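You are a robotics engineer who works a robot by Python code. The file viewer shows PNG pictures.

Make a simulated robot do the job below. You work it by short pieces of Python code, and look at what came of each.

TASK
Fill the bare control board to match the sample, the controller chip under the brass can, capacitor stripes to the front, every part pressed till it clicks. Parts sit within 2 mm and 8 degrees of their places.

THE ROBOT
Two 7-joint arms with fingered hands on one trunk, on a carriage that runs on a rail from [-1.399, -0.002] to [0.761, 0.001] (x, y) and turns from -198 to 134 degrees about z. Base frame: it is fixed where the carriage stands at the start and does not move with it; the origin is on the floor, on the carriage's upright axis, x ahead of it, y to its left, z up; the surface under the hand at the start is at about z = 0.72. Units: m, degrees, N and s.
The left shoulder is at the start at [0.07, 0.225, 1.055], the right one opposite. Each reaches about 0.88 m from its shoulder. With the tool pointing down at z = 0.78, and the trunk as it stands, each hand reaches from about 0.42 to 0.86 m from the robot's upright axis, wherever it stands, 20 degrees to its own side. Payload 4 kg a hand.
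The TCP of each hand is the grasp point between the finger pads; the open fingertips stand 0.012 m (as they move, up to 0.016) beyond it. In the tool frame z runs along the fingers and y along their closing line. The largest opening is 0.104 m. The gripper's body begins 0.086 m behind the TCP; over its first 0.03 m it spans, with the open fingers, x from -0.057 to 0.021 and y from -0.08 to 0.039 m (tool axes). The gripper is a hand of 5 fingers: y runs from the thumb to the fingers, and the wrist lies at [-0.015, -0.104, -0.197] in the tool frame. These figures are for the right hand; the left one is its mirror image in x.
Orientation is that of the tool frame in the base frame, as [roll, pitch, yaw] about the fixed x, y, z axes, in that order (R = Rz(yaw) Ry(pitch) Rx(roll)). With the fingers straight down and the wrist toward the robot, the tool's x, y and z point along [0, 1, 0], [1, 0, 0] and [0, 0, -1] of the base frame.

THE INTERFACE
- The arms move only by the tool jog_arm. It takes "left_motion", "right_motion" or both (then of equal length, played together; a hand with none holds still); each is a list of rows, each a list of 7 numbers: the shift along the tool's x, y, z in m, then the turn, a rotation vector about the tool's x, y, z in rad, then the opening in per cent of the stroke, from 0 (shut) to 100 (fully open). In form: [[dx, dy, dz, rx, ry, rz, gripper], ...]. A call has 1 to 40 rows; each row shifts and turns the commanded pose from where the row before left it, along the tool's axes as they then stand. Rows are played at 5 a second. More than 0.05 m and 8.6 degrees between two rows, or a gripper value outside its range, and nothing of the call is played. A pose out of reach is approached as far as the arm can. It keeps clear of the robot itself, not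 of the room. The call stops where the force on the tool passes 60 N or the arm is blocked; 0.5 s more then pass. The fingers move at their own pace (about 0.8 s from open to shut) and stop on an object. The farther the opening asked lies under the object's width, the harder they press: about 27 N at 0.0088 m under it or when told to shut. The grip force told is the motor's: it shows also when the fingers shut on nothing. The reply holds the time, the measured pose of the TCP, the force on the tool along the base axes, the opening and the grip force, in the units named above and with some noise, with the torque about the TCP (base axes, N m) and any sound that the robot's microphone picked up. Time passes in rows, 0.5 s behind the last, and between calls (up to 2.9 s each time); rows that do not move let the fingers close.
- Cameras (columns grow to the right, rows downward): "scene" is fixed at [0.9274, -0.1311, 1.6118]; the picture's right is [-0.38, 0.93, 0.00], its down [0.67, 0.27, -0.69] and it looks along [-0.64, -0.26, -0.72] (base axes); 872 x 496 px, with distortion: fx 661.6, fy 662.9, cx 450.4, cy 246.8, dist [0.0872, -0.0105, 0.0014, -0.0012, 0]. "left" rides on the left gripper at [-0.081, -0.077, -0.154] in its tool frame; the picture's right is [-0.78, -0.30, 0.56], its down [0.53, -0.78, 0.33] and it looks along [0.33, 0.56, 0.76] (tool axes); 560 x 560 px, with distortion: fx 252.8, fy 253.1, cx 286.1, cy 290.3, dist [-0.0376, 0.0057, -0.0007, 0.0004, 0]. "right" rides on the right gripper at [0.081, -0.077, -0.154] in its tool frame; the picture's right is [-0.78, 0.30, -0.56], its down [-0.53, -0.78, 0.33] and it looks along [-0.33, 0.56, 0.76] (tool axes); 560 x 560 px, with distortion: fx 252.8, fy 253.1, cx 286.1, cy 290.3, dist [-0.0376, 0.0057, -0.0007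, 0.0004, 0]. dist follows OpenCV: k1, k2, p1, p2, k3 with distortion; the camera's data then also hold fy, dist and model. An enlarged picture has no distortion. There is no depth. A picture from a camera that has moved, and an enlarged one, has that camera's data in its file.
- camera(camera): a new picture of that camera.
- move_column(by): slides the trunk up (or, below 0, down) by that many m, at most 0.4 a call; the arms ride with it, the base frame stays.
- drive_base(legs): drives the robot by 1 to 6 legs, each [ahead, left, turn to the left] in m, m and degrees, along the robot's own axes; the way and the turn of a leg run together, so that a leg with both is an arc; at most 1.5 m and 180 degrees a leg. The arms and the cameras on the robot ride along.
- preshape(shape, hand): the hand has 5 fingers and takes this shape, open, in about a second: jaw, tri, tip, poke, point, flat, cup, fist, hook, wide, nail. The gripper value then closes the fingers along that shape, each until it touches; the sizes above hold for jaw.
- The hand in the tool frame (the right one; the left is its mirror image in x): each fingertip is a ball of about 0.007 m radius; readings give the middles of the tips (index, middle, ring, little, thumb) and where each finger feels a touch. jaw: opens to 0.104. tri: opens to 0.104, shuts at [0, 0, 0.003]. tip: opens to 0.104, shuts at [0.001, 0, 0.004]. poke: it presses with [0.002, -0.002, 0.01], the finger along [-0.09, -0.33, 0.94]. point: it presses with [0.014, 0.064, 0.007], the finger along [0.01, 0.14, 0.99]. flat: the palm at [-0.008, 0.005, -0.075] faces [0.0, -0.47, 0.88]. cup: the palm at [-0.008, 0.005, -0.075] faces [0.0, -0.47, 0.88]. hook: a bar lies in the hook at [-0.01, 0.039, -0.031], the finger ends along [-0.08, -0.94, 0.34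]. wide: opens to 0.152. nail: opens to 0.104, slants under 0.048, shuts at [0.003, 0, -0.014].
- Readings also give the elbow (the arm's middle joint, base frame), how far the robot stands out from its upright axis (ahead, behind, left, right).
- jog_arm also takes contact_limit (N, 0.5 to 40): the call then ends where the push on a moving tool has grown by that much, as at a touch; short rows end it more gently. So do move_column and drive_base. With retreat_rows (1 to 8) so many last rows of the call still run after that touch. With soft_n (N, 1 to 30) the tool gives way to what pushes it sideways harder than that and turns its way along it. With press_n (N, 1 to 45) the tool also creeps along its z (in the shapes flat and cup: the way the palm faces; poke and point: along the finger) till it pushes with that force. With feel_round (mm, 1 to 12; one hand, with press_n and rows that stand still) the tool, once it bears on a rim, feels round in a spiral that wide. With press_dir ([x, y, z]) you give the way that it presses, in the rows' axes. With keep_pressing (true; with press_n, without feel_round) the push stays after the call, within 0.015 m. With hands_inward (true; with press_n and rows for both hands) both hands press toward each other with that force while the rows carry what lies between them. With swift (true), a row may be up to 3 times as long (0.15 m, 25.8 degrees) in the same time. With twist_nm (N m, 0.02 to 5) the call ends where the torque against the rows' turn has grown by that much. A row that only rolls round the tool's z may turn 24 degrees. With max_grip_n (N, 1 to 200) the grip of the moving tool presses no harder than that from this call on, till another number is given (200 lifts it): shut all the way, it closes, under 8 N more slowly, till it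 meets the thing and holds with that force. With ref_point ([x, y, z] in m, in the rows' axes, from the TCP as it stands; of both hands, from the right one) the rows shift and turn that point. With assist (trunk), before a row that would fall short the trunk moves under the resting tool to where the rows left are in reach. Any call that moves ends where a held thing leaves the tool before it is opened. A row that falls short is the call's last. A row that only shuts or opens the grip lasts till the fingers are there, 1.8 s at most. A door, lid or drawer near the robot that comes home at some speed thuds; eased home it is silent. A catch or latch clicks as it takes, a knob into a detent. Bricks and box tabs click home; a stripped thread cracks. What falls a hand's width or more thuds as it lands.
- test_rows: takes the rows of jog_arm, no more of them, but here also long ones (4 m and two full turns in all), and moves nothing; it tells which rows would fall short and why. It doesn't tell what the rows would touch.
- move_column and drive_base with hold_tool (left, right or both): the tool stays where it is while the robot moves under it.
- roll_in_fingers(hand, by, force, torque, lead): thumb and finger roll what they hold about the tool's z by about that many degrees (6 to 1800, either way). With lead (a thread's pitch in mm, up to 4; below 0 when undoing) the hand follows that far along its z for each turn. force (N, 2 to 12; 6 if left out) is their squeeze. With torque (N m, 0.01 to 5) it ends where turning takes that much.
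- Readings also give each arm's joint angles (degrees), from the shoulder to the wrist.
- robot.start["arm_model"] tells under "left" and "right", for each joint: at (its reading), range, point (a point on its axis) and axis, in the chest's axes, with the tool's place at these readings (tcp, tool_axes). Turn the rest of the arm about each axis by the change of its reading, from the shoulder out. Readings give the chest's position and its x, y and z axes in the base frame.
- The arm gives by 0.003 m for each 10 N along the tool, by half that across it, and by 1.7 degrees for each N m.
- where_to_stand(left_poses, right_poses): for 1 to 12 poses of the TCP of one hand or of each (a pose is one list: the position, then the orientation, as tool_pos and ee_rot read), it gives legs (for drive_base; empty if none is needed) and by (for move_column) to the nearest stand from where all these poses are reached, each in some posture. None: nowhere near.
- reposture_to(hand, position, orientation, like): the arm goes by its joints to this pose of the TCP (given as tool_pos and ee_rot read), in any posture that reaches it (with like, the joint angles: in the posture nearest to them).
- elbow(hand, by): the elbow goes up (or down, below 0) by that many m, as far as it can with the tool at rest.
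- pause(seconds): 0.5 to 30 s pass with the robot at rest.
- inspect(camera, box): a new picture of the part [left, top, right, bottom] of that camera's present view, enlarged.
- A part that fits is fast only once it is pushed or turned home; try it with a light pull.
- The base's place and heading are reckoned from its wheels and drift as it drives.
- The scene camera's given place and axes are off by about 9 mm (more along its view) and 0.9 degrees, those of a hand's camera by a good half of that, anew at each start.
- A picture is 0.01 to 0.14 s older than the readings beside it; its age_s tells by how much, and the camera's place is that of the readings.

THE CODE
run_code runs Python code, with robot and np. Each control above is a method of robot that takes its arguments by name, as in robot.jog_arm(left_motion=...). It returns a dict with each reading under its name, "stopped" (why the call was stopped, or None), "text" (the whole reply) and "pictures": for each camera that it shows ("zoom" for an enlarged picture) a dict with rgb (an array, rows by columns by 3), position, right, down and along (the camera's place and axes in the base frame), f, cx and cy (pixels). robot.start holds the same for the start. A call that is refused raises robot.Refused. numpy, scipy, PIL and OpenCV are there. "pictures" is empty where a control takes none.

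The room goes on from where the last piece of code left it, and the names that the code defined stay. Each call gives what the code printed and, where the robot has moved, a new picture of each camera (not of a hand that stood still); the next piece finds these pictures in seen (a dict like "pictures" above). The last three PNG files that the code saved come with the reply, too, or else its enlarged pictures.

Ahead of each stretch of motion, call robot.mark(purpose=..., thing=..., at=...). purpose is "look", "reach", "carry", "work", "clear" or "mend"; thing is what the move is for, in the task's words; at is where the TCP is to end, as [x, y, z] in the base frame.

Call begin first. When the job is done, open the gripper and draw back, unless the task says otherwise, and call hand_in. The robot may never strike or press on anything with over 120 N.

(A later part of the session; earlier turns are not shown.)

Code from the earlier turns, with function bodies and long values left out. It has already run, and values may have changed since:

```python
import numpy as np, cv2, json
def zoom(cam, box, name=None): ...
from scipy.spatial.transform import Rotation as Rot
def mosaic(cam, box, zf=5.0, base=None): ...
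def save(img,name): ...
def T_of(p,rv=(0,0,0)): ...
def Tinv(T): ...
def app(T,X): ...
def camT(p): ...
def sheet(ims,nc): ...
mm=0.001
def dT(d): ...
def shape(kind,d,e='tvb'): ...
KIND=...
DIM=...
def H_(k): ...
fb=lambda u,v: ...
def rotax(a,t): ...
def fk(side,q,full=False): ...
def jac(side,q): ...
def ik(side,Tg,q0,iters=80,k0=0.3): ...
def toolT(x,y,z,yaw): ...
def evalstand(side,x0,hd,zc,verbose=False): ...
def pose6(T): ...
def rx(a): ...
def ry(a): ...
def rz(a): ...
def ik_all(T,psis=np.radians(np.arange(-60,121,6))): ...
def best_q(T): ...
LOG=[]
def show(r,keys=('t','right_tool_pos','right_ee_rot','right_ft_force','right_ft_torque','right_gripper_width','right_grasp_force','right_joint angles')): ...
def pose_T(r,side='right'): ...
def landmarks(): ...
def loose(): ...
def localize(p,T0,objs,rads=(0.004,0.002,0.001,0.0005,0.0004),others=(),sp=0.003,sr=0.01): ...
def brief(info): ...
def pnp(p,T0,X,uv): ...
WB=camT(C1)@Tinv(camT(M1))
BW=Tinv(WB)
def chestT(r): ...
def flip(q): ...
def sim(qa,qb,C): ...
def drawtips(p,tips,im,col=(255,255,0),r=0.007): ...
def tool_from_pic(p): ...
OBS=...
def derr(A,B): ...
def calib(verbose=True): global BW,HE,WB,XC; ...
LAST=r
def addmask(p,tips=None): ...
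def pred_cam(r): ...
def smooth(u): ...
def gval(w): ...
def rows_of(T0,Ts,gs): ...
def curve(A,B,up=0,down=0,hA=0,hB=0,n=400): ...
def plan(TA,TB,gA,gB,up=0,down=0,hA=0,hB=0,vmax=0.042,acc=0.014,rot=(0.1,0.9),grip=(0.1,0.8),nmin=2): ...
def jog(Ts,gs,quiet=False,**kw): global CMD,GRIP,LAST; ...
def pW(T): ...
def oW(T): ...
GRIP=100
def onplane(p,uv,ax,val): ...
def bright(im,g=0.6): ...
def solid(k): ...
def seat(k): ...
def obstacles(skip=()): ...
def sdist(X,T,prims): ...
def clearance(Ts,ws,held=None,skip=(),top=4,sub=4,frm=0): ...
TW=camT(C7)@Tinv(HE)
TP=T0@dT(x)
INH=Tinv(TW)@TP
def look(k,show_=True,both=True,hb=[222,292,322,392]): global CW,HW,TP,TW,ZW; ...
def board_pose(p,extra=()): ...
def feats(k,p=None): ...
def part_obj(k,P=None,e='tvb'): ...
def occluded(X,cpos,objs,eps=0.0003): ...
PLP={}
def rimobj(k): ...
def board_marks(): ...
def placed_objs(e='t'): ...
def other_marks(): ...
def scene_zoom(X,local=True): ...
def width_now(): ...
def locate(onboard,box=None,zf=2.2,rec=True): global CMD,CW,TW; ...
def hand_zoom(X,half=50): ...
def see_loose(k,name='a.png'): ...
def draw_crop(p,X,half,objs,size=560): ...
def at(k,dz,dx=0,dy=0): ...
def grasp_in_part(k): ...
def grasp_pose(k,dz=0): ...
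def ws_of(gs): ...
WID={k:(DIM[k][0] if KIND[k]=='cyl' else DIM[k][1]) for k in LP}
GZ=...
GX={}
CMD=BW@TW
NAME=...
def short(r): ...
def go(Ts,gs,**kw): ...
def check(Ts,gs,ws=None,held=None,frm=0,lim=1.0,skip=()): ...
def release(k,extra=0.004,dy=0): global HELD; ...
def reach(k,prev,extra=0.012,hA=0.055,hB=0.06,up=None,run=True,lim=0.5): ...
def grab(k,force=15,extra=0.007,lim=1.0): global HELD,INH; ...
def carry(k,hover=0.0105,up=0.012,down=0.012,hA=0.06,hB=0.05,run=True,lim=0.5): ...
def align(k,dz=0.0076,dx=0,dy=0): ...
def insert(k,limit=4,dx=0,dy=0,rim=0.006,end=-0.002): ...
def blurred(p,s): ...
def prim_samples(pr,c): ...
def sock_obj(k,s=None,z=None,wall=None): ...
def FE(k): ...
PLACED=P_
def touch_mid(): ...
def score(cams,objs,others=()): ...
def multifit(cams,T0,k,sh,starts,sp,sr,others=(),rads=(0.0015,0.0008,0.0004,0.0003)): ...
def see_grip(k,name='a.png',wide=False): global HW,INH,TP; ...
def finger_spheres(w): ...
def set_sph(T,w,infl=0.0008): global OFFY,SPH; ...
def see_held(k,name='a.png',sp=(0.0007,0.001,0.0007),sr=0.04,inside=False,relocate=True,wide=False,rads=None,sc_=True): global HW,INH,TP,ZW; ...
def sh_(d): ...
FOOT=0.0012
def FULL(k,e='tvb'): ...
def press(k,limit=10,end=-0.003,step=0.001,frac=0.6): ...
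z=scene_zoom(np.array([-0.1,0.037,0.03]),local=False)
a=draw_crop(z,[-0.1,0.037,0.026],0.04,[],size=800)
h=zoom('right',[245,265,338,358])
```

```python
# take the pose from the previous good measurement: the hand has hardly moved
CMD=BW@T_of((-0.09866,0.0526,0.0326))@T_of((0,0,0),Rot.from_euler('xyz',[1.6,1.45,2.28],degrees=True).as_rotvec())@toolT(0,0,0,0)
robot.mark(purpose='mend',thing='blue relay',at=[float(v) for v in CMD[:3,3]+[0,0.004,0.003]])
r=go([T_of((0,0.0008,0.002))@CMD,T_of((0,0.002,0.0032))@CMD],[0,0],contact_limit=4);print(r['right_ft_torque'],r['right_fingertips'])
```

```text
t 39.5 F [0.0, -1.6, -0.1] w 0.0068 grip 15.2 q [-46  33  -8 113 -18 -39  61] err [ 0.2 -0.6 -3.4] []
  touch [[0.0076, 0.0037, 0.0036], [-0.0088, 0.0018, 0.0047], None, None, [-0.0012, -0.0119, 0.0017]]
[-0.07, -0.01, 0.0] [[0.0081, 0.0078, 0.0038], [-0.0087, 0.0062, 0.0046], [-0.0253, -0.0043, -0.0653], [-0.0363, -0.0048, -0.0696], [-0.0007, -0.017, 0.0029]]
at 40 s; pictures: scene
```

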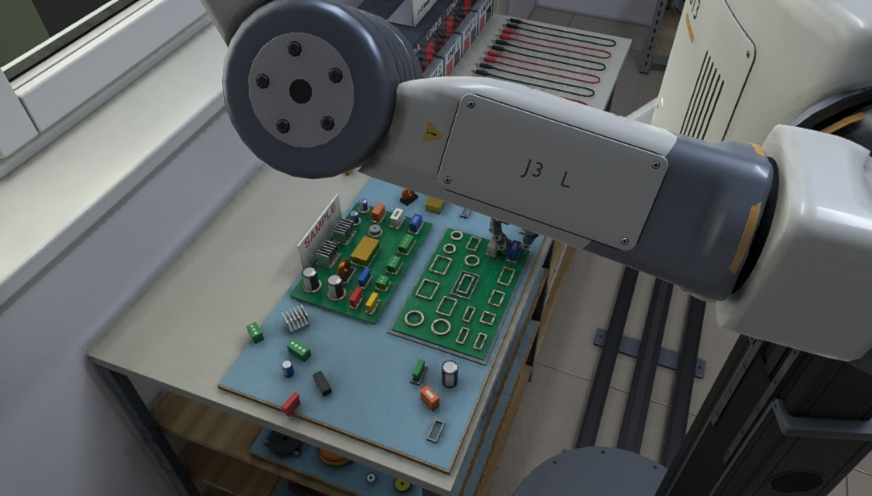

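```python
Tc=BW@T_of((-0.09866,0.0546,0.033))@T_of((0,0,0),Rot.from_euler('xyz',[1.6,1.45,2.28],degrees=True).as_rotvec())@toolT(0,0,0,0);CMD=Tc.copy()
Tend=BW@toolT(-0.100,0.0625,0.052,0)
Ts=[T_of((0,0.0020,0.0012))@Tc,T_of((0,0.0024,0.003))@Tc,T_of((0,0.0026,0.010))@Tc,BW@toolT(-0.0993,0.058,0.050,1),BW@toolT(-0.0998,0.061,0.0535,0.3),Tend]
gs=[gval(0.0175)]*4+[gval(0.008),0]
robot.mark(purpose='mend',thing='blue relay',at=[float(v) for v in Tend[:3,3]])
r=go(Ts,gs);HELD=None;PLACED.append('bluerelay');print(r['right_fingertips'])
def locate(onboard,box=None,zf=2.2,rec=True):
    global TW,CW,CMD
    M=addmask(mosaic('right',box or [40,130,440,560],zf));Ta=WB@tool_from_pic(M);Tb=WB@pose_T(LAST)
    T0=Ta.copy();T0[:3,3]=(Ta[:3,3]+Tb[:3,3])/2
    set_sph(T0,width_now(),0.002)
    objs=board_marks()+[o for k,o in zip(PLACED,placed_objs()) if k in PLP]+([] if onboard else other_marks())
    oth=placed_objs()+([(T0@INH,solid(HELD))] if HELD else [])
    best=None
    for d in ((0,0,0),(0.0012,0,0),(-0.0012,0,0),(0,0.0012,0),(0,-0.0012,0),(0,0,0.0012),(0,0,-0.0012)):
        c,x,info=localize(M,T_of(d)@T0@HE,objs,rads=(0.002,0.001,0.0006,0.0004),sp=0.002,sr=0.003,others=oth)
        if best is None or info['inl']>best[1]['inl']:best=(c,info)
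        if best[1]['inl']>0.93*best[1]['n'] and best[1]['n']>200:break
    CW,info=best
    TW=camT(CW)@Tinv(HE);set_sph(TW,width_now())
    print('tool',pW(TW),'-cmd',np.round(pW(TW)-pW(WB@CMD),2),'| n=%d inl=%d med=%.2f sd=%.2f'%(info['n'],info['inl'],info['med'],info['sd'][:3].max()*1000))
    if rec and info['inl']>250 and info['inl']>0.85*info['n']: OBS.append(dict(st=1,C=camT(CW),T=[tool_from_pic(M),pose_T(LAST)]))
    CMD=BW@TW
    return info
OBS.pop()
def see_seated(k,name='a.png',hand=True,store=True,T0=None):
    zs=scene_zoom(seat(k)[:3,3]+[0,0,0.015]);cams=[zs]
    if hand: cams.append(hand_zoom(app(seat(k),[0,0,H_(k)/2]),50 if max(DIM[k])<30 else 62))
    O=obstacles();oth=[O[j] for j in PLACED if j!=k]+([O['rim_'+k]] if KIND[k]!='cyl' else []);sh=FULL(k,'tv')
    sc,T,info=multifit(cams,seat(k) if T0 is None else T0,k,sh,[(0,0,0,0,0,0),(0,0,0.0015,0,0,0)],(0.0008,0.0008,0.0015),0.05,oth,rads=(0.001,0.0006,0.0004,0.0003))
    print('  seated',k,oW(Tinv(seat(k))@T),'inl %d/%d med %.2f'%(info['inl'],info['nvis'],info['med']),'sd',np.round(np.r_[info['sd'][:3]*1000,np.degrees(info['sd'][3:])],2),'board',zs['shift'])
    if store:PLP[k]=T
    save(sheet([draw_crop(c,T[:3,3]+[0,0,H_(k)/2],0.035,[(T,sh)]) for c in cams],len(cams)),name);return T
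locate(True);T=see_seated('bluerelay',store=False)
```

```text
t 41.2 F [0.6, 1.0, 0.2] w 0.0 grip 2.3 q [-51  30  -4 117 -20 -38  63] err [-1.8 -0.3 -0.3] []
[[0.0086, 0.0042, 0.004], [-0.009, 0.0042, 0.0036], [-0.025, -0.0075, -0.0555], [-0.0355, -0.008, -0.0617], [0.0002, -0.0079, 0.0034]]
tool [-100.51   61.31   52.15    0.1     0.23    0.02] -cmd [-0.51 -1.19  0.15  0.1   0.23  0.02] | n=725 inl=690 med=0.06 sd=0.23
  seated bluerelay [ 0.23  0.09  0.84  0.53 -1.39  0.45] inl 56/59 med 0.06 sd [0.2  0.13 0.35 0.67 0.78 0.51] board [-0.19  0.33]
at 41 s; pictures: scene, right, a.png
```

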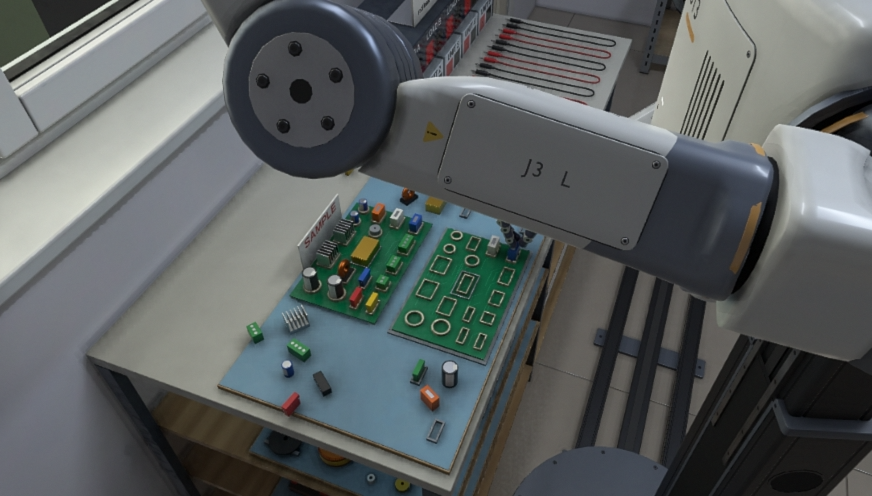

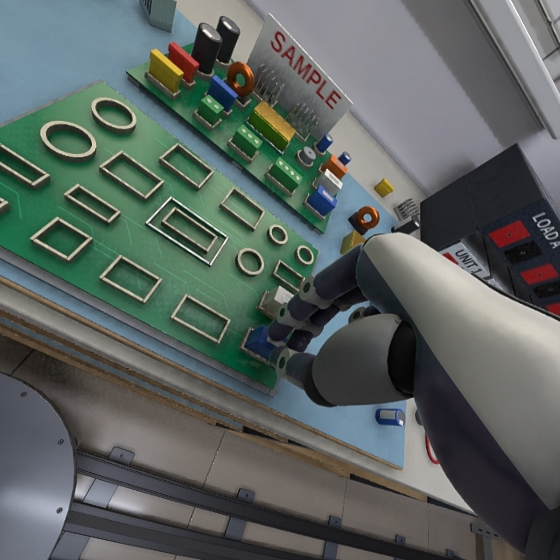

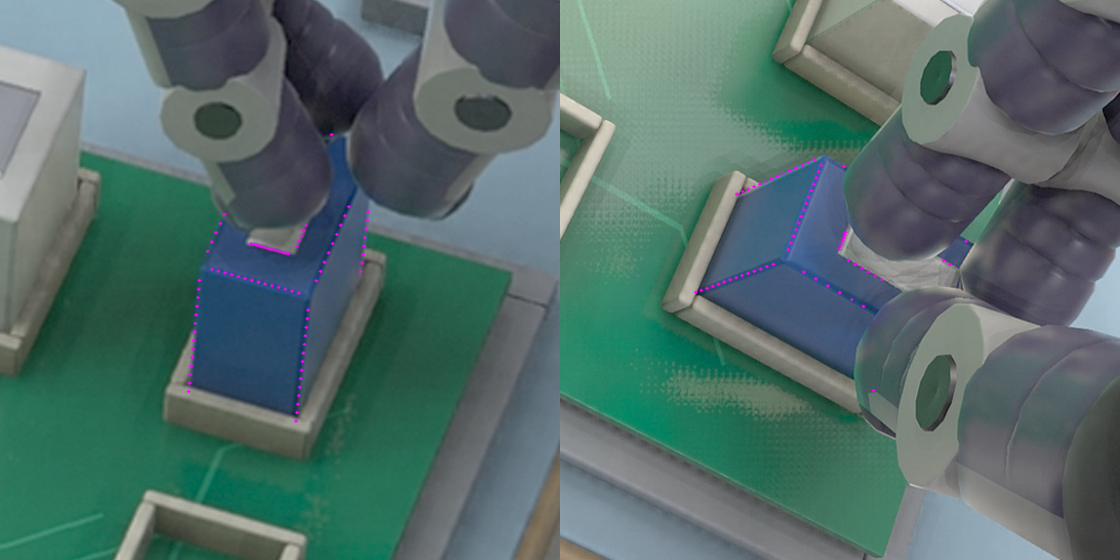

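```python
Ts=[BW@toolT(-0.100,0.0605,z,0) for z in (0.049,0.0465,0.045,0.0435,0.042,0.0405)]
robot.mark(purpose='work',thing='blue relay pressed into its socket',at=[float(v) for v in Ts[-3][:3,3]])
r=go(Ts,[0]*len(Ts),contact_limit=6);print(r['right_ft_torque'])
locate(True);T=see_seated('bluerelay',store=False)
```

```text
t 43.2 F [-0.1, 0.7, 0.9] w 0.0 grip 14.5 q [-50  30  -5 115 -21 -37  63] err [1.3 0.6 4.1] ['heard: snap', "stopped in row 6 (right hand): the force on the tool changed by as much as was asked; the commanded pose now lies on the row's line, as far along as the tool got"]
[-0.01, -0.03, 0.0]
tool [-98.82  60.49  44.3   -0.05  -0.07   0.13] -cmd [ 1.18 -0.01  3.8  -0.05 -0.07  0.13] | n=704 inl=679 med=0.05 sd=0.22
  seated bluerelay [-0.59  0.07  0.24  0.49  0.75  0.66] inl 34/34 med 0.05 sd [0.26 0.24 0.75 0.93 1.07 0.76] board [-0.2   0.33]
at 43 s; pictures: scene, right, a.png
```

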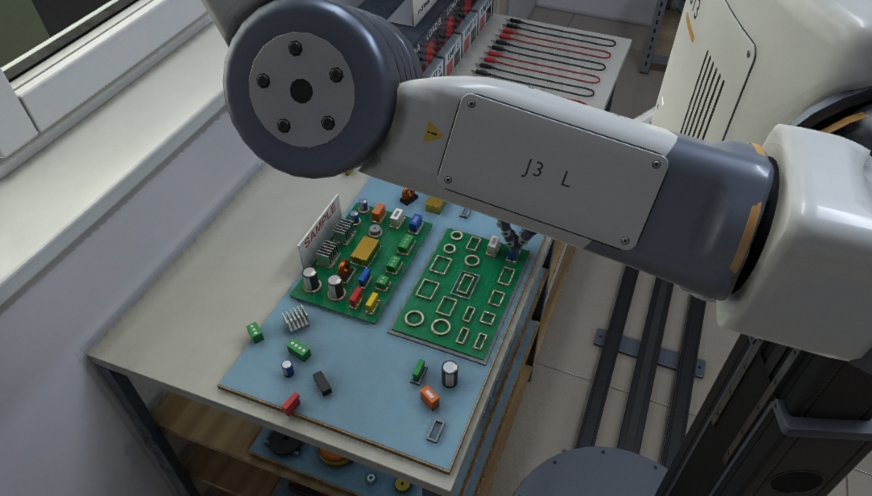

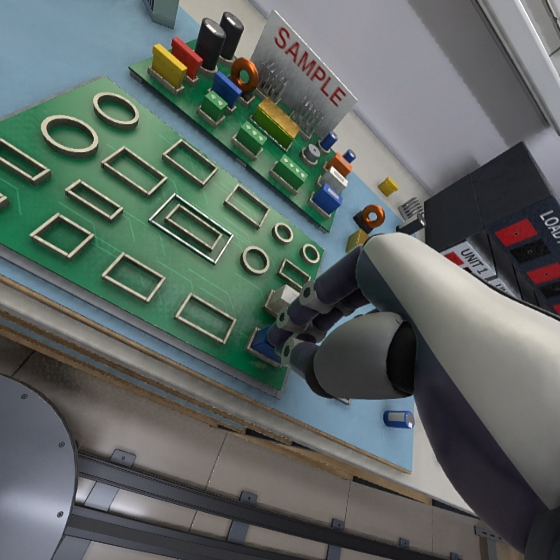

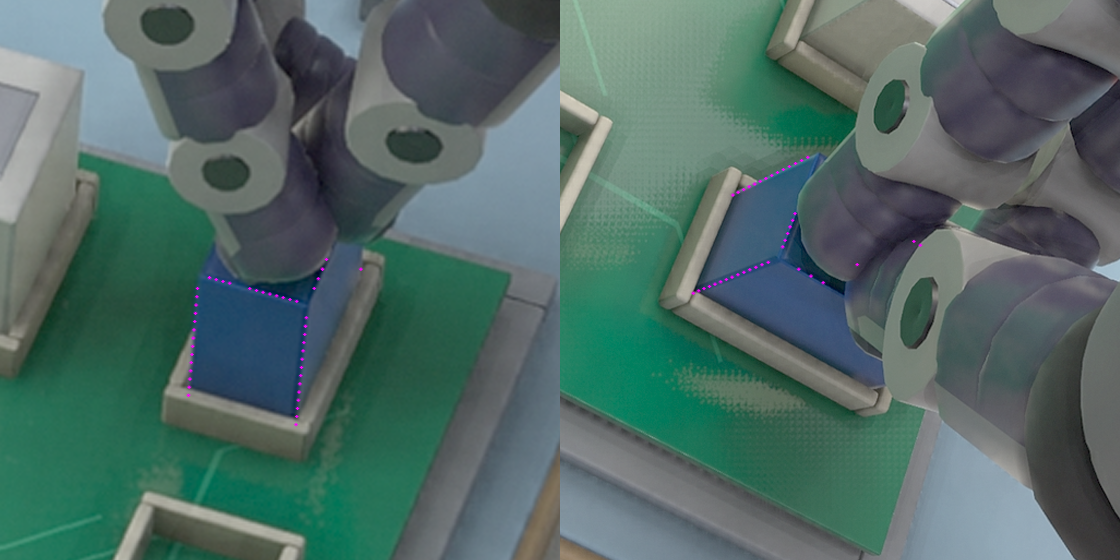

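```python
reach('t2','bluerelay',up=0.006,hA=0.04,hB=0.05,extra=0.011)
T=see_seated('bluerelay',name='b.png',hand=False)
```

```text
rows 9 clear [(9.7, 't2', 'index', 9.0), (14.7, 'can', 'index', 9.0), (18.2, 'white', 'middle', 0.0), (20.2, 'rim_bluerelay', 'index', 0.0)] 
  after lift [(9.7, 't2', 'index', 7.0)]
t 45.3 F [-0.3, -0.4, -0.9] w 0.028 grip 0.1 q [-37  57  -7  92   8 -18  59] err [-1.2  0.3 -2.3] []
tool [-233.55  -75.3    33.42    0.25    0.13    6.  ] -cmd [-1.48  0.86 -1.72  0.25  0.13 -0.49] | n=717 inl=599 med=0.11 sd=0.13
t2 [-232.32  -76.07   -0.06    6.28] moved [-0.25  0.09  0.   -0.21] inl 61/65
  seated bluerelay [ 0.15  0.08  0.13  0.13 -0.62  0.49] inl 55/56 med 0.05 sd [0.68 0.17 0.73 0.61 0.64 0.4 ] board [-0.2   0.34]
at 45 s; pictures: scene, right, a.png, b.png
```

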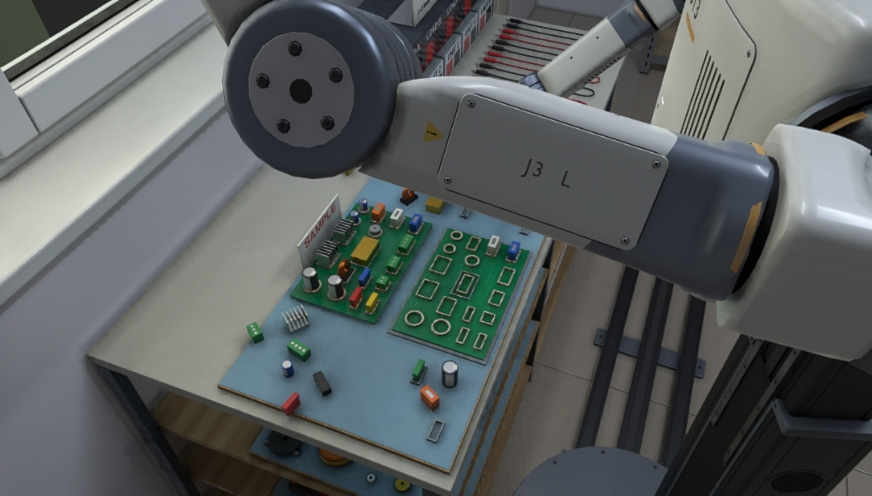

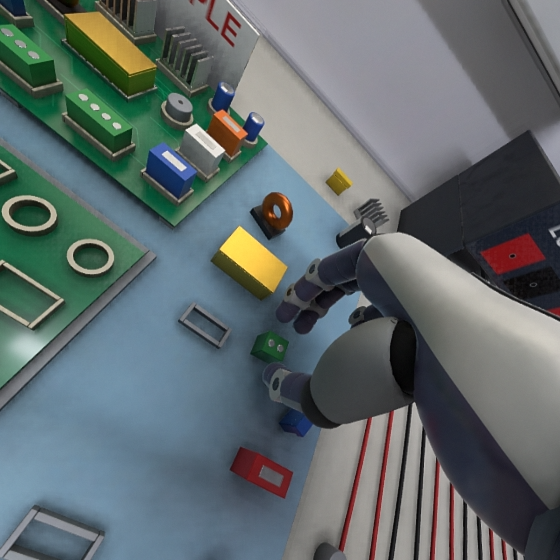

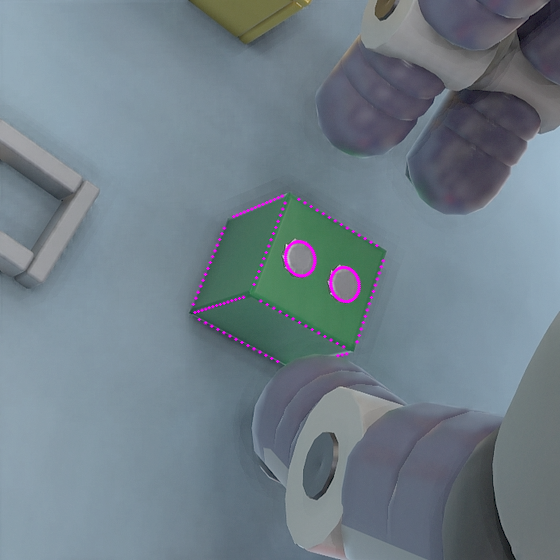

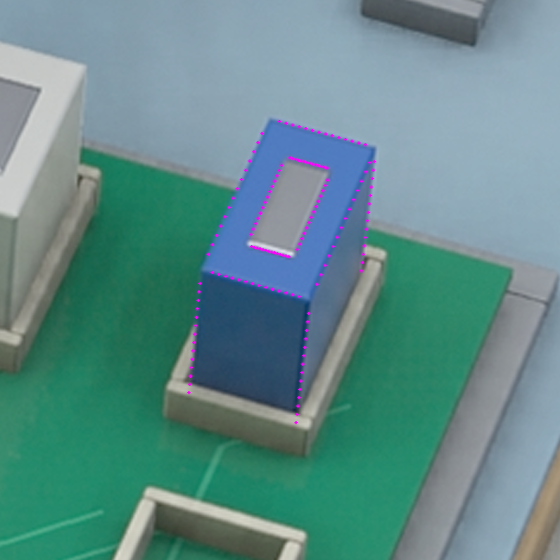

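```python
ERR=np.array([-1.48,0.86,-1.72])*mm
def grab(k,force=6,extra=0.007,lim=1.0,bias=(0,0,0)):
    global HELD,INH
    Tg=T_of(bias)@grasp_pose(k);Ts,gs=plan(CMD,Tg,GRIP,gval(WID[k]*mm+extra),acc=0.006,rot=(0,0.6),grip=(0.3,1.0))
    if not check(Ts,gs,skip=(k,),lim=lim): print('NOT RUN');return
    r=go(Ts+[Tg],gs+[0],max_grip_n=force);HELD=k;INH=Tinv(grasp_in_part(k))
GX['t2']=0.3
grab('t2',force=7,bias=ERR*0.4);see_grip('t2')
```

```text
rows 4 clear [(6.4, 'mat', 'index', 4.0), (7.3, 'can', 'index', 4.0), (18.4, 'table', 'index', 4.0), (27.0, 'bluefilm', 'thumb', 4.0)] 
t 47.8 F [0.2, 0.7, -0.1] w 0.0117 grip 6.8 q [-34  55  -9  89   7 -16  58] err [ 1.2  0.  -0.8] []
  touch [[0.008, 0.0087, 0.0036], [-0.0094, 0.0073, 0.0033], None, None, [-0.0004, -0.008, 0.0034]]
tool [-232.51  -75.13   16.98   -0.25   -0.03    6.49] -cmd [ 0.1   0.57  0.03 -0.25 -0.03  0.21] | n=585 inl=470 med=0.11 sd=0.16
  part moved [-0.07  0.32  0.22  0.67  1.18 -1.71] inl 55/57 med 0.04 tool in part [-0.39  0.84 16.81 -0.96 -1.19  1.94]
at 48 s; pictures: scene, right, a.png
```

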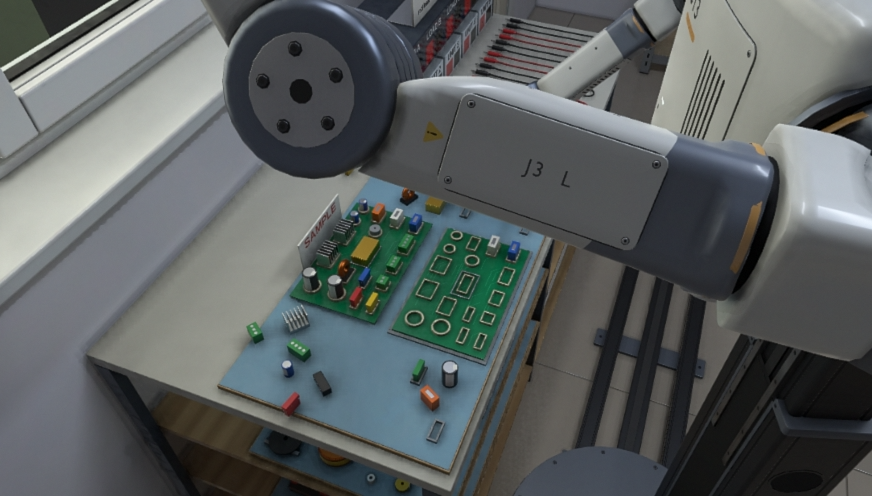

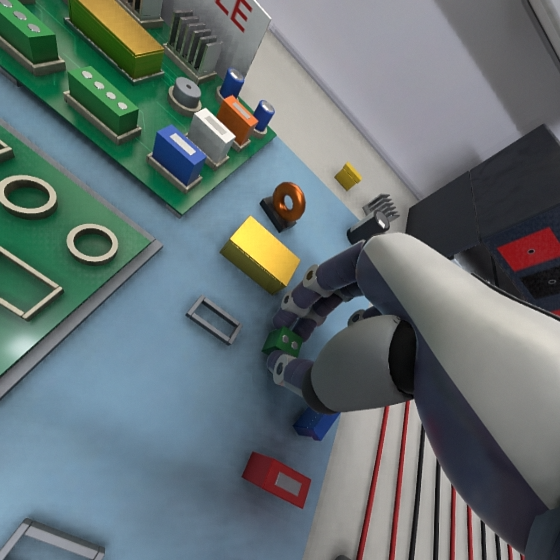

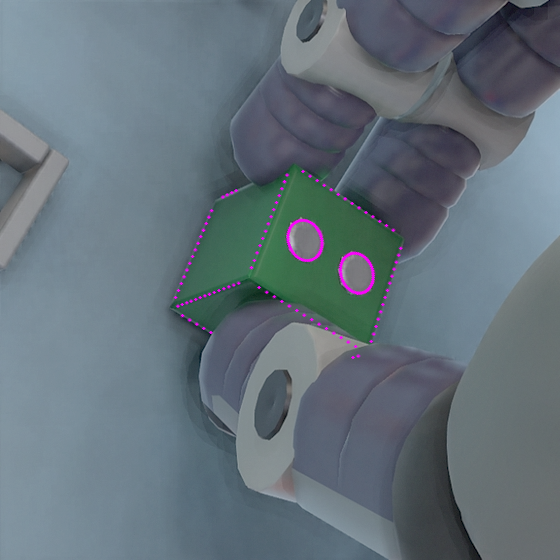

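```python
def carry(k,hover=0.0095,up=0.012,down=0.008,hA=0.06,hB=0.05,run=True,lim=0.5,force=None,vmax=0.042):
    Ts,gs=plan(CMD,at(k,hover+0.001),0,0,up=up,down=down,hA=hA,hB=hB,rot=(0.12,0.85),vmax=vmax)
    Ts.append(at(k,hover));gs.append(0)
    ok=check(Ts,gs,ws=[WID[k]*mm]*(len(Ts)+1),held=(k,INH),frm=1,lim=lim)
    if ok and run:
        robot.mark(purpose='carry',thing=NAME[k],at=[float(v) for v in at(k,0)[:3,3]]);go(Ts,gs,**({'max_grip_n':force} if force else {}))
        see_held(k)
    else: print('NOT RUN')
carry('t2',hA=0.085,hB=0.05,force=10)
```

```text
rows 13 clear [(3.5, 'rim_t2', 'part', 13.0), (6.5, 'mat', 'index', 0.0), (9.5, 'board', 'part', 13.0), (10.1, 'can', 'index', 0.0)] 
t 50.9 F [-1.3, -1.0, -0.3] w 0.0118 grip 10.3 q [-35  18 -23 113 -33 -50  63] err [-0.2 -0.3  2.7] []
  touch [[0.0074, 0.0082, 0.0043], [-0.0085, 0.0086, 0.0045], None, None, [-0.0007, -0.0077, 0.0031]]
tool [49.62 60.05 36.03 -0.96 -1.16  2.22] -cmd [ 0.01 -0.79  1.72  0.    0.03  0.28] | n=346 inl=327 med=0.08 sd=0.34
  predicted [-0.   -0.78 11.21 -0.    0.03  0.28] board shift [-0.05  0.28] touch off -0.5
  part-seat [-0.23  0.03 11.43  0.58  0.27  0.25] inl 55/58 med 0.06 sd [0.27 0.28 0.52 0.78 0.65 0.77]
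  part-seat [-0.21  0.06 11.09  1.22 -0.11  0.6 ] inl 108/119 med 0.06 sd [0.17 0.1  0.26 0.5  0.55 0.6 ]
  tool in part [-0.14  0.36 16.93 -2.17 -1.01  1.64]
at 51 s; pictures: scene, right, a.png
```

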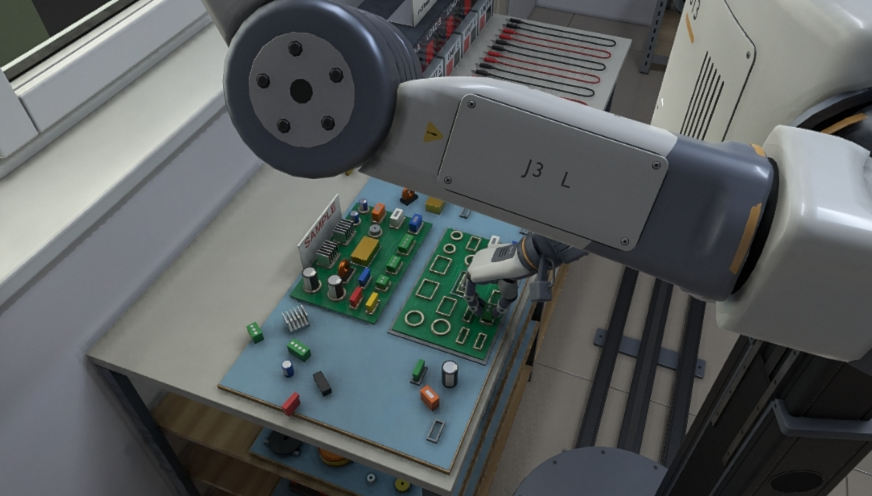

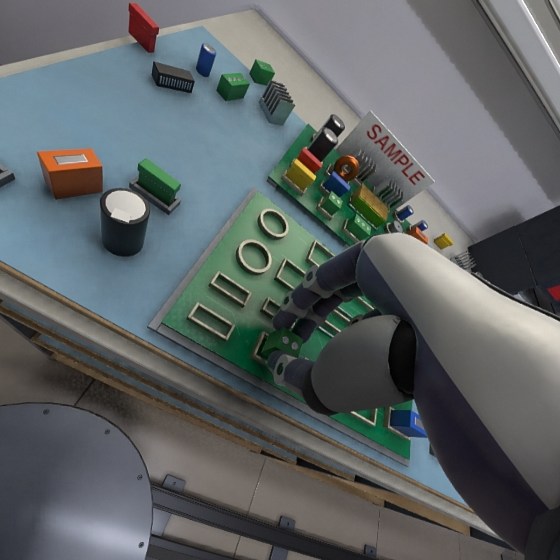

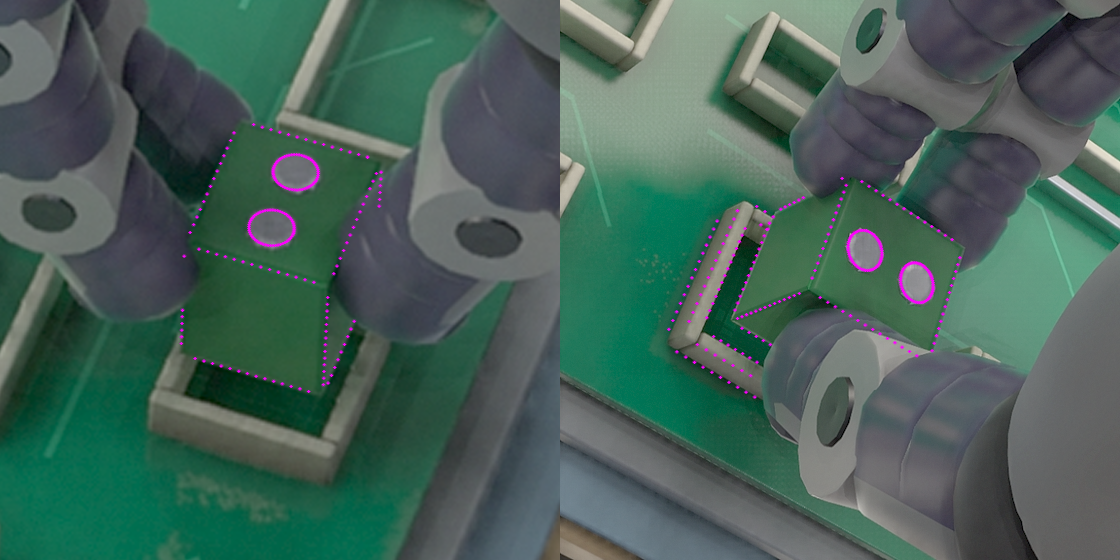

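```python
def insert(k,limit=5,dx=0,dy=0,rim=0.006,end=-0.0035):
    z0=(Tinv(seat(k))@TP)[2,3];z1=max(min(z0-0.0008,rim+0.002),rim+0.0006)
    zs=[z1]+list(np.arange(z1-0.0015,end-1e-6,-0.0018))
    robot.mark(purpose='work',thing=NAME[k]+' pressed into its socket',at=[float(v) for v in at(k,0)[:3,3]])
    r=go([at(k,z,dx,dy) for z in zs],[0]*len(zs),contact_limit=limit);print('  torque',r['right_ft_torque'])
    see_held(k,sp=(0.0005,0.0007,0.0008),sr=0.03,inside=True)
    return r
r=insert('t2')
```

```text
t 53.1 F [-0.1, -0.2, 1.6] w 0.0117 grip 10.1 q [-35  16 -22 110 -36 -48  65] err [1.  1.2 2.3] ['heard: snap', "stopped in row 7 (right hand): the force on the tool changed by as much as was asked; the commanded pose now lies on the row's line, as far along as the tool got"]
  touch [[0.008, 0.0084, 0.0041], [-0.0093, 0.0072, 0.0037], None, None, [-0.0009, -0.0086, 0.0028]]
  torque [0.0, -0.02, 0.0]
tool [50.38 60.69 25.41 -1.86 -1.19  1.55] -cmd [ 0.52  0.33  2.98  0.31 -0.18 -0.09] | n=333 inl=314 med=0.06 sd=0.33
  predicted [ 0.57  0.43  0.48  0.31 -0.17 -0.08] board shift [0.05 0.3 ] touch off -0.7
  part-seat [ 0.14  0.38  0.97 -0.14  0.32  0.47] inl 45/48 med 0.06 sd [0.29 0.32 0.52 0.97 0.88 0.82]
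  part-seat [-0.03  0.3   0.65  0.34  0.42  0.41] inl 84/97 med 0.06 sd [0.19 0.14 0.28 0.84 0.77 0.65]
  tool in part [ 0.29  0.49 16.76 -2.22 -1.6   1.15]
at 53 s; pictures: scene, right, a.png
```

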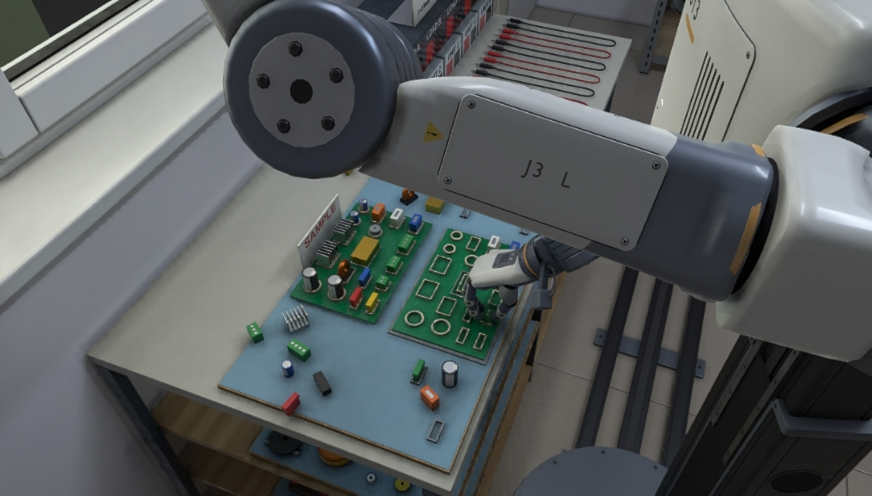

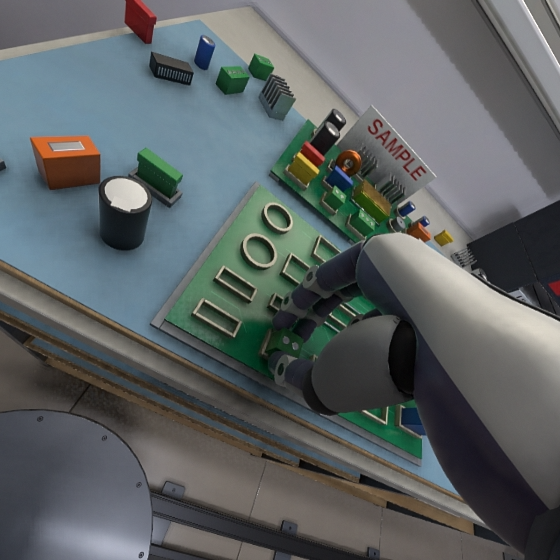

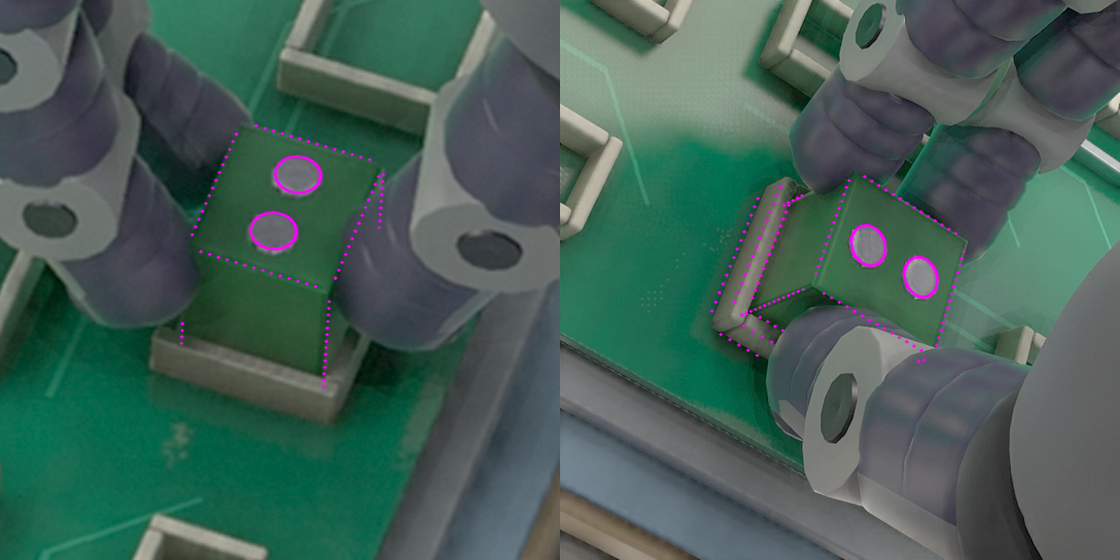

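```python
def reach(k,prev,extra=0.012,hA=0.055,hB=0.06,up=None,run=True,lim=0.5,down=0.004,rot=(0.12,0.92)):
    dz=H_(k)-GZ[k]*mm+0.012 if k!='toroid' else 0.028
    up=(H_(prev) if prev!='toroid' else 0.039)-GZ[prev]*mm+0.008 if up is None else up
    Ts,gs=plan(CMD,grasp_pose(k,dz+0.001),GRIP,gval(WID[k]*mm+extra),up=up,down=down,hA=hA,hB=hB,rot=rot,grip=(0.25,0.7))
    Ts.append(grasp_pose(k,dz));gs.append(gs[-1])
    ok=check(Ts,gs,skip=(prev,),lim=lim);c=clearance([WB@T for T in Ts[1:]],ws_of(gs[1:]),top=2);print('  after lift',c)
    if ok and run:
        robot.mark(purpose='reach',thing=NAME[k],at=[float(v) for v in grasp_pose(k)[:3,3]]);go(Ts,gs)
        global ERR
        c0=CMD.copy();see_loose(k);ERR=CMD[:3,3]-c0[:3,3];see_seated(prev,name='b.png',hand=False)
    else: print('NOT RUN')
release('t2');reach('t3','t2',hA=0.07,hB=0.09)
```

```text
t 54.5 F [0.4, -0.2, -0.5] w 0.019 grip 0.1 q [-35  16 -22 110 -37 -48  65] err [ 0.7  0.9 -1.1] []
rows 15 clear [(3.0, 'rim_t2', 'index', 0.0), (6.5, 'rim_bluefilm', 'index', 0.0), (7.4, 'board', 'thumb', 0.0), (10.1, 't3', 'index', 15.0)] 
  after lift [(10.1, 't3', 'index', 13.0), (16.3, 'hs2', 'thumb', 13.0)]
t 57.7 F [-0.1, 0.0, -0.1] w 0.027 grip 0.0 q [ 38  15 -44  42  58 -35 -33] err [-2.3 -0.6 -0.6] []
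tool [ 211.66 -279.57   35.49   -0.04    0.22   55.79] -cmd [-1.49 -1.17  0.32 -0.04  0.22 -0.13] | n=434 inl=391 med=0.05 sd=0.27
t3 [ 213.16 -278.57   -0.03   56.  ] moved [ 0.01 -0.17  0.    0.08] inl 64/71
  seated t2 [-0.5   0.32  0.21  0.85  1.75 -0.14] inl 50/55 med 0.09 sd [0.64 0.2  0.85 0.89 1.01 0.72] board [-0.02  0.33]
at 58 s; pictures: scene, right, a.png, b.png
```

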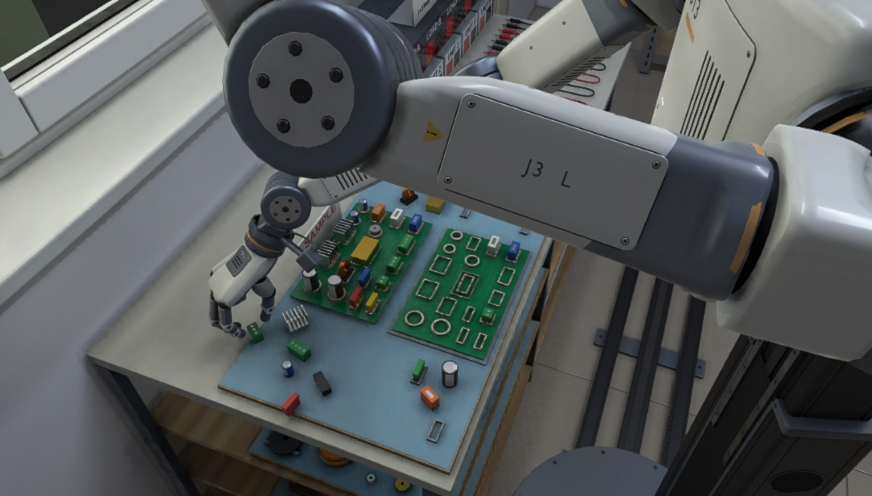

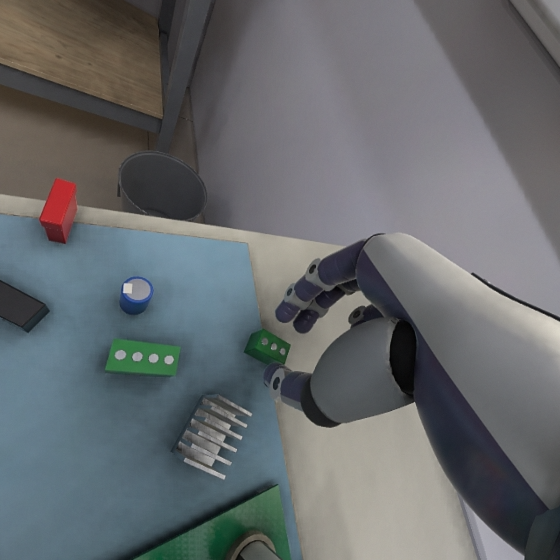

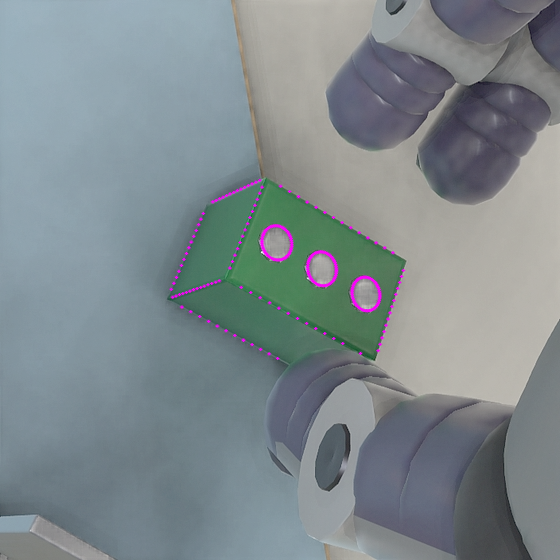

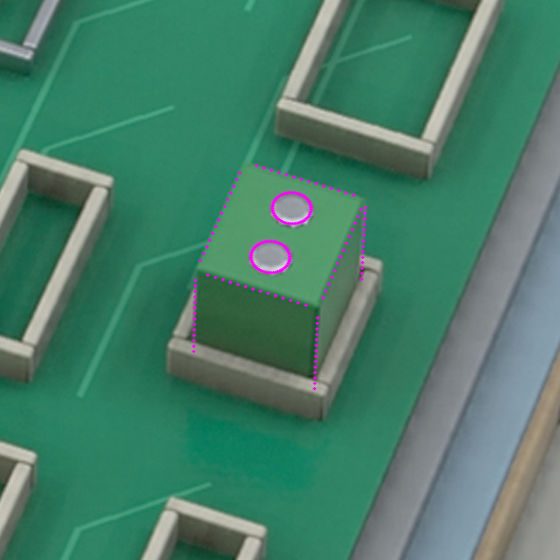

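```python
def held_ok(k):
    t=LAST.get('right_touch');p=pW(Tinv(INH))
    return bool(t) and t[4] is not None and (t[0] is not None or t[1] is not None) and abs(p[3])<7 and abs(p[4])<7
GZ['t3']=15;GZ['t4']=15
grab('t3',force=7,bias=ERR*0.3);see_grip('t3',name='b.png')
if held_ok('t3'): carry('t3',hA=0.10,hB=0.06,force=10)
```

```text
rows 4 clear [(7.8, 'mat', 'index', 4.0), (11.1, 'hs2', 'thumb', 4.0), (19.8, 'table', 'index', 4.0), (47.7, 't4', 'thumb', 4.0)] 
t 59.8 F [-0.1, -0.5, -0.1] w 0.011 grip 6.7 q [ 39  12 -43  36  62 -33 -40] err [ 0.2  1.2 -2. ] []
  touch [[0.0095, 0.0069, 0.0043], [-0.0091, 0.0081, 0.0045], None, None, [0.0007, -0.0084, 0.0039]]
tool [ 213.31 -278.5    17.27   -0.1     0.31   56.23] -cmd [ 0.59  0.42 -1.   -0.1   0.31  0.23] | n=363 inl=329 med=0.05 sd=0.25
  part moved [ 0.01  0.74  0.52 -0.43 -0.55  4.08] inl 124/136 med 0.07 tool in part [ 0.23 -0.95 16.77  0.29  0.89 -3.85]
rows 17 clear [(3.5, 'rim_t3', 'part', 17.0), (6.8, 'mat', 'index', 0.0), (9.5, 'board', 'part', 17.0), (14.5, 'hs2', 'thumb', 0.0)] 
t 63.6 F [-0.5, -0.5, -0.2] w 0.0097 grip 9.9 q [-36  24 -23 115 -31 -56  70] err [2.8 3.3 1.8] []
  touch [[0.0087, 0.0068, 0.0038], [-0.0092, 0.0069, 0.0035], None, None, [-0.0001, -0.0089, 0.003]]
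tool [ 6.18 61.75 36.55  1.03  0.92 -3.84] -cmd [0.95 2.7  2.28 0.74 0.03 0.01] | n=543 inl=527 med=0.05 sd=0.22
  predicted [ 0.95  2.92 11.79  0.75 -0.02 -0.01] board shift [0.07 0.35] touch off -0.1
  part-seat [ 1.21  3.21 11.97  2.22  0.37 -0.34] inl 61/68 med 0.06 sd [0.26 0.22 0.46 0.69 0.6  0.61]
  part-seat [ 0.98  2.89 11.49  2.01  0.6  -0.68] inl 116/140 med 0.07 sd [0.18 0.11 0.28 0.54 0.52 0.44]
  tool in part [ 0.04 -0.54 17.09 -0.94  0.21 -3.17]
at 64 s; pictures: scene, right, b.png, a.png
```

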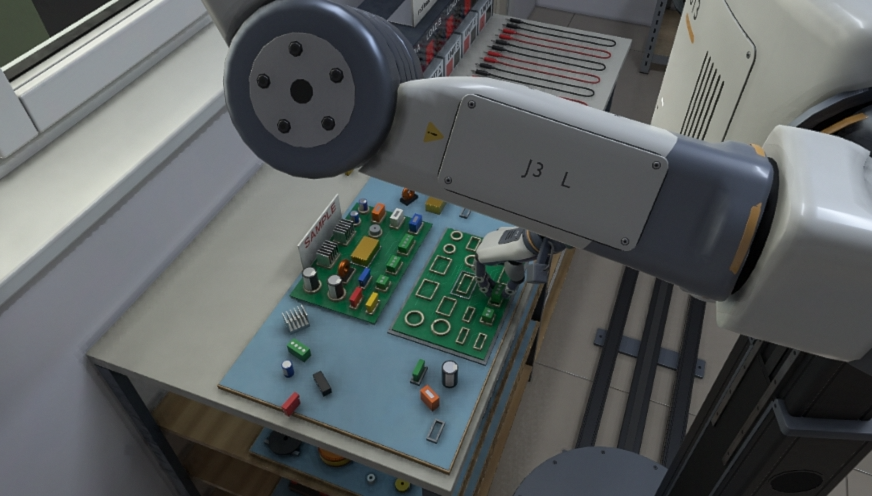

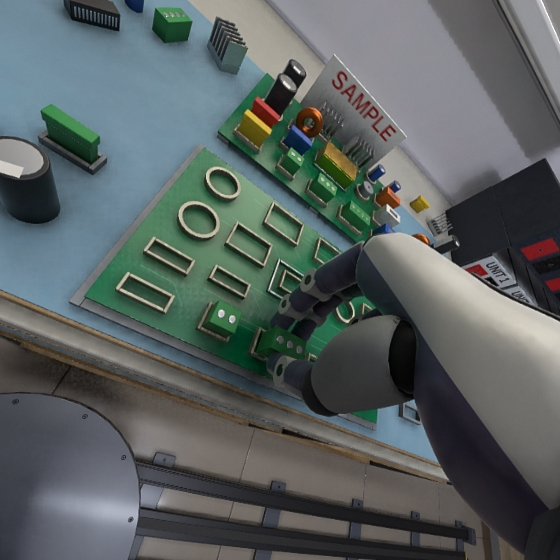

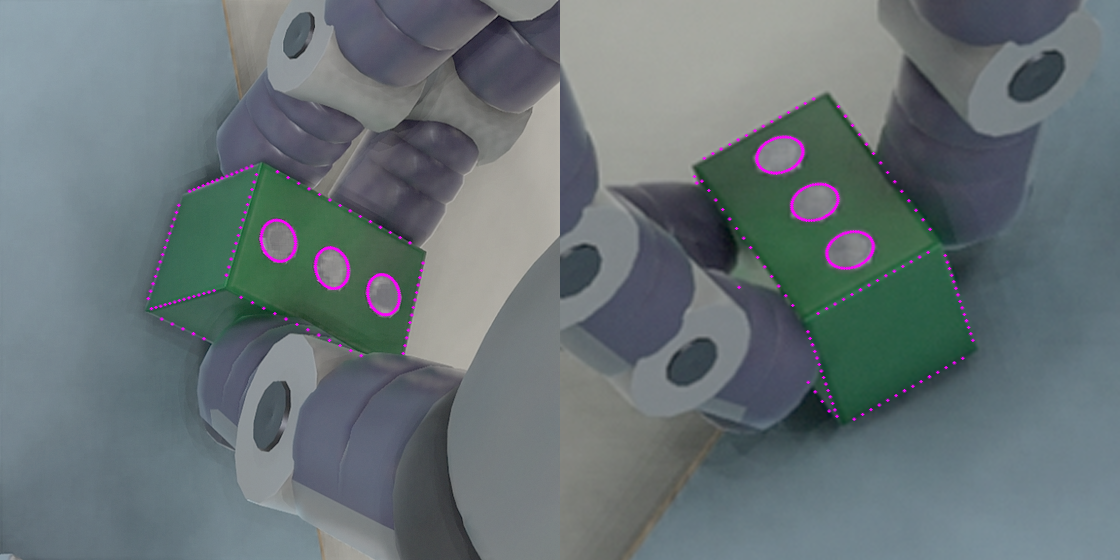

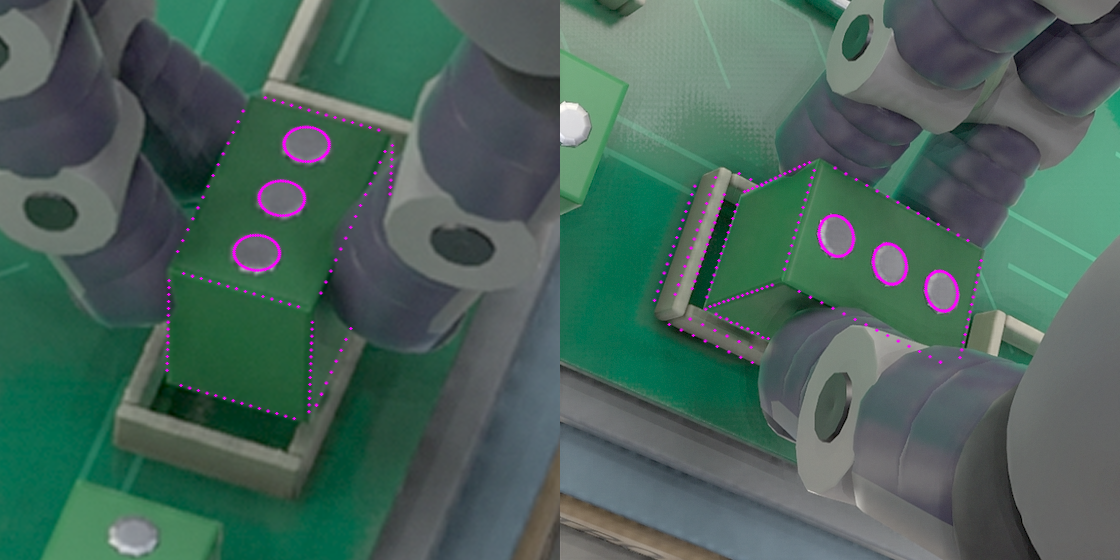

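```python
def align(k,dz=0.0076,dx=0,dy=0):
    Ts,gs=plan(CMD,at(k,dz,dx,dy),0,0,acc=0.003,rot=(0,0.8));go(Ts,gs,contact_limit=3)
    see_held(k,sp=(0.0005,0.0005,0.0005),sr=0.02)
def off_(k):
    e=oW(Tinv(seat(k))@TP);return np.hypot(e[0],e[1]),max(abs(e[3]),abs(e[4])),abs(e[5])
align('t3')
o=off_('t3');print(o)
if o[0]<1.3 and o[1]<2.5 and o[2]<2: r=insert('t3')
```

```text
t 64.4 F [-0.8, 0.3, -0.5] w 0.0097 grip 9.7 q [-37  24 -23 114 -34 -53  72] err [1.4 0.4 0.7] []
  touch [[0.0087, 0.0072, 0.0046], [-0.0093, 0.007, 0.0036], None, None, [0.0001, -0.0093, 0.0033]]
tool [ 5.04 59.3  33.35 -0.93  0.5  -3.33] -cmd [ 0.   -0.16  0.66  0.01  0.29 -0.16] | n=535 inl=516 med=0.05 sd=0.21
  predicted [-0.08 -0.15  8.26  0.03  0.29 -0.15] board shift [0.07 0.34] touch off -0.5
  part-seat [ 0.01  0.03  8.44  0.22  0.12 -0.09] inl 63/68 med 0.07 sd [0.2  0.19 0.36 0.62 0.55 0.55]
  part-seat [-0.05  0.09  8.13  0.73  0.17 -0.43] inl 122/141 med 0.08 sd [0.15 0.09 0.23 0.45 0.46 0.4 ]
  tool in part [ 0.05 -0.57 17.23 -1.65  0.3  -2.9 ]
(np.float64(0.10295630140987), np.float64(0.73), np.float64(0.43))
t 66.5 F [-0.4, -0.2, 1.1] w 0.0103 grip 9.8 q [-37  23 -22 112 -36 -51  73] err [0.2 0.1 3.5] ['heard: snap', "stopped in row 7 (right hand): the force on the tool changed by as much as was asked; the commanded pose now lies on the row's line, as far along as the tool got"]
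  touch [[0.0085, 0.0059, 0.0043], [-0.0089, 0.0066, 0.0032], None, None, [-0.0002, -0.0094, 0.003]]
  torque [0.03, 0.01, 0.01]
tool [ 4.93 59.15 24.84 -1.79  0.09 -2.83] -cmd [-0.12 -0.28  2.78 -0.14 -0.21  0.07] | n=526 inl=510 med=0.05 sd=0.20
  predicted [-0.06 -0.33 -0.39 -0.16 -0.2   0.07] board shift [0.06 0.3 ] touch off -0.9
  part-seat [-0.35 -0.21 -0.08 -0.5   0.09  0.19] inl 51/58 med 0.06 sd [0.3  0.28 0.49 0.92 0.74 0.66]
  part-seat [-0.53 -0.09  0.05 -0.34  1.04 -0.4 ] inl 104/121 med 0.08 sd [0.19 0.12 0.26 0.76 0.59 0.43]
  tool in part [ 0.16 -0.86 16.8  -1.42 -0.94 -2.43]
at 67 s; pictures: scene, right, a.png
```

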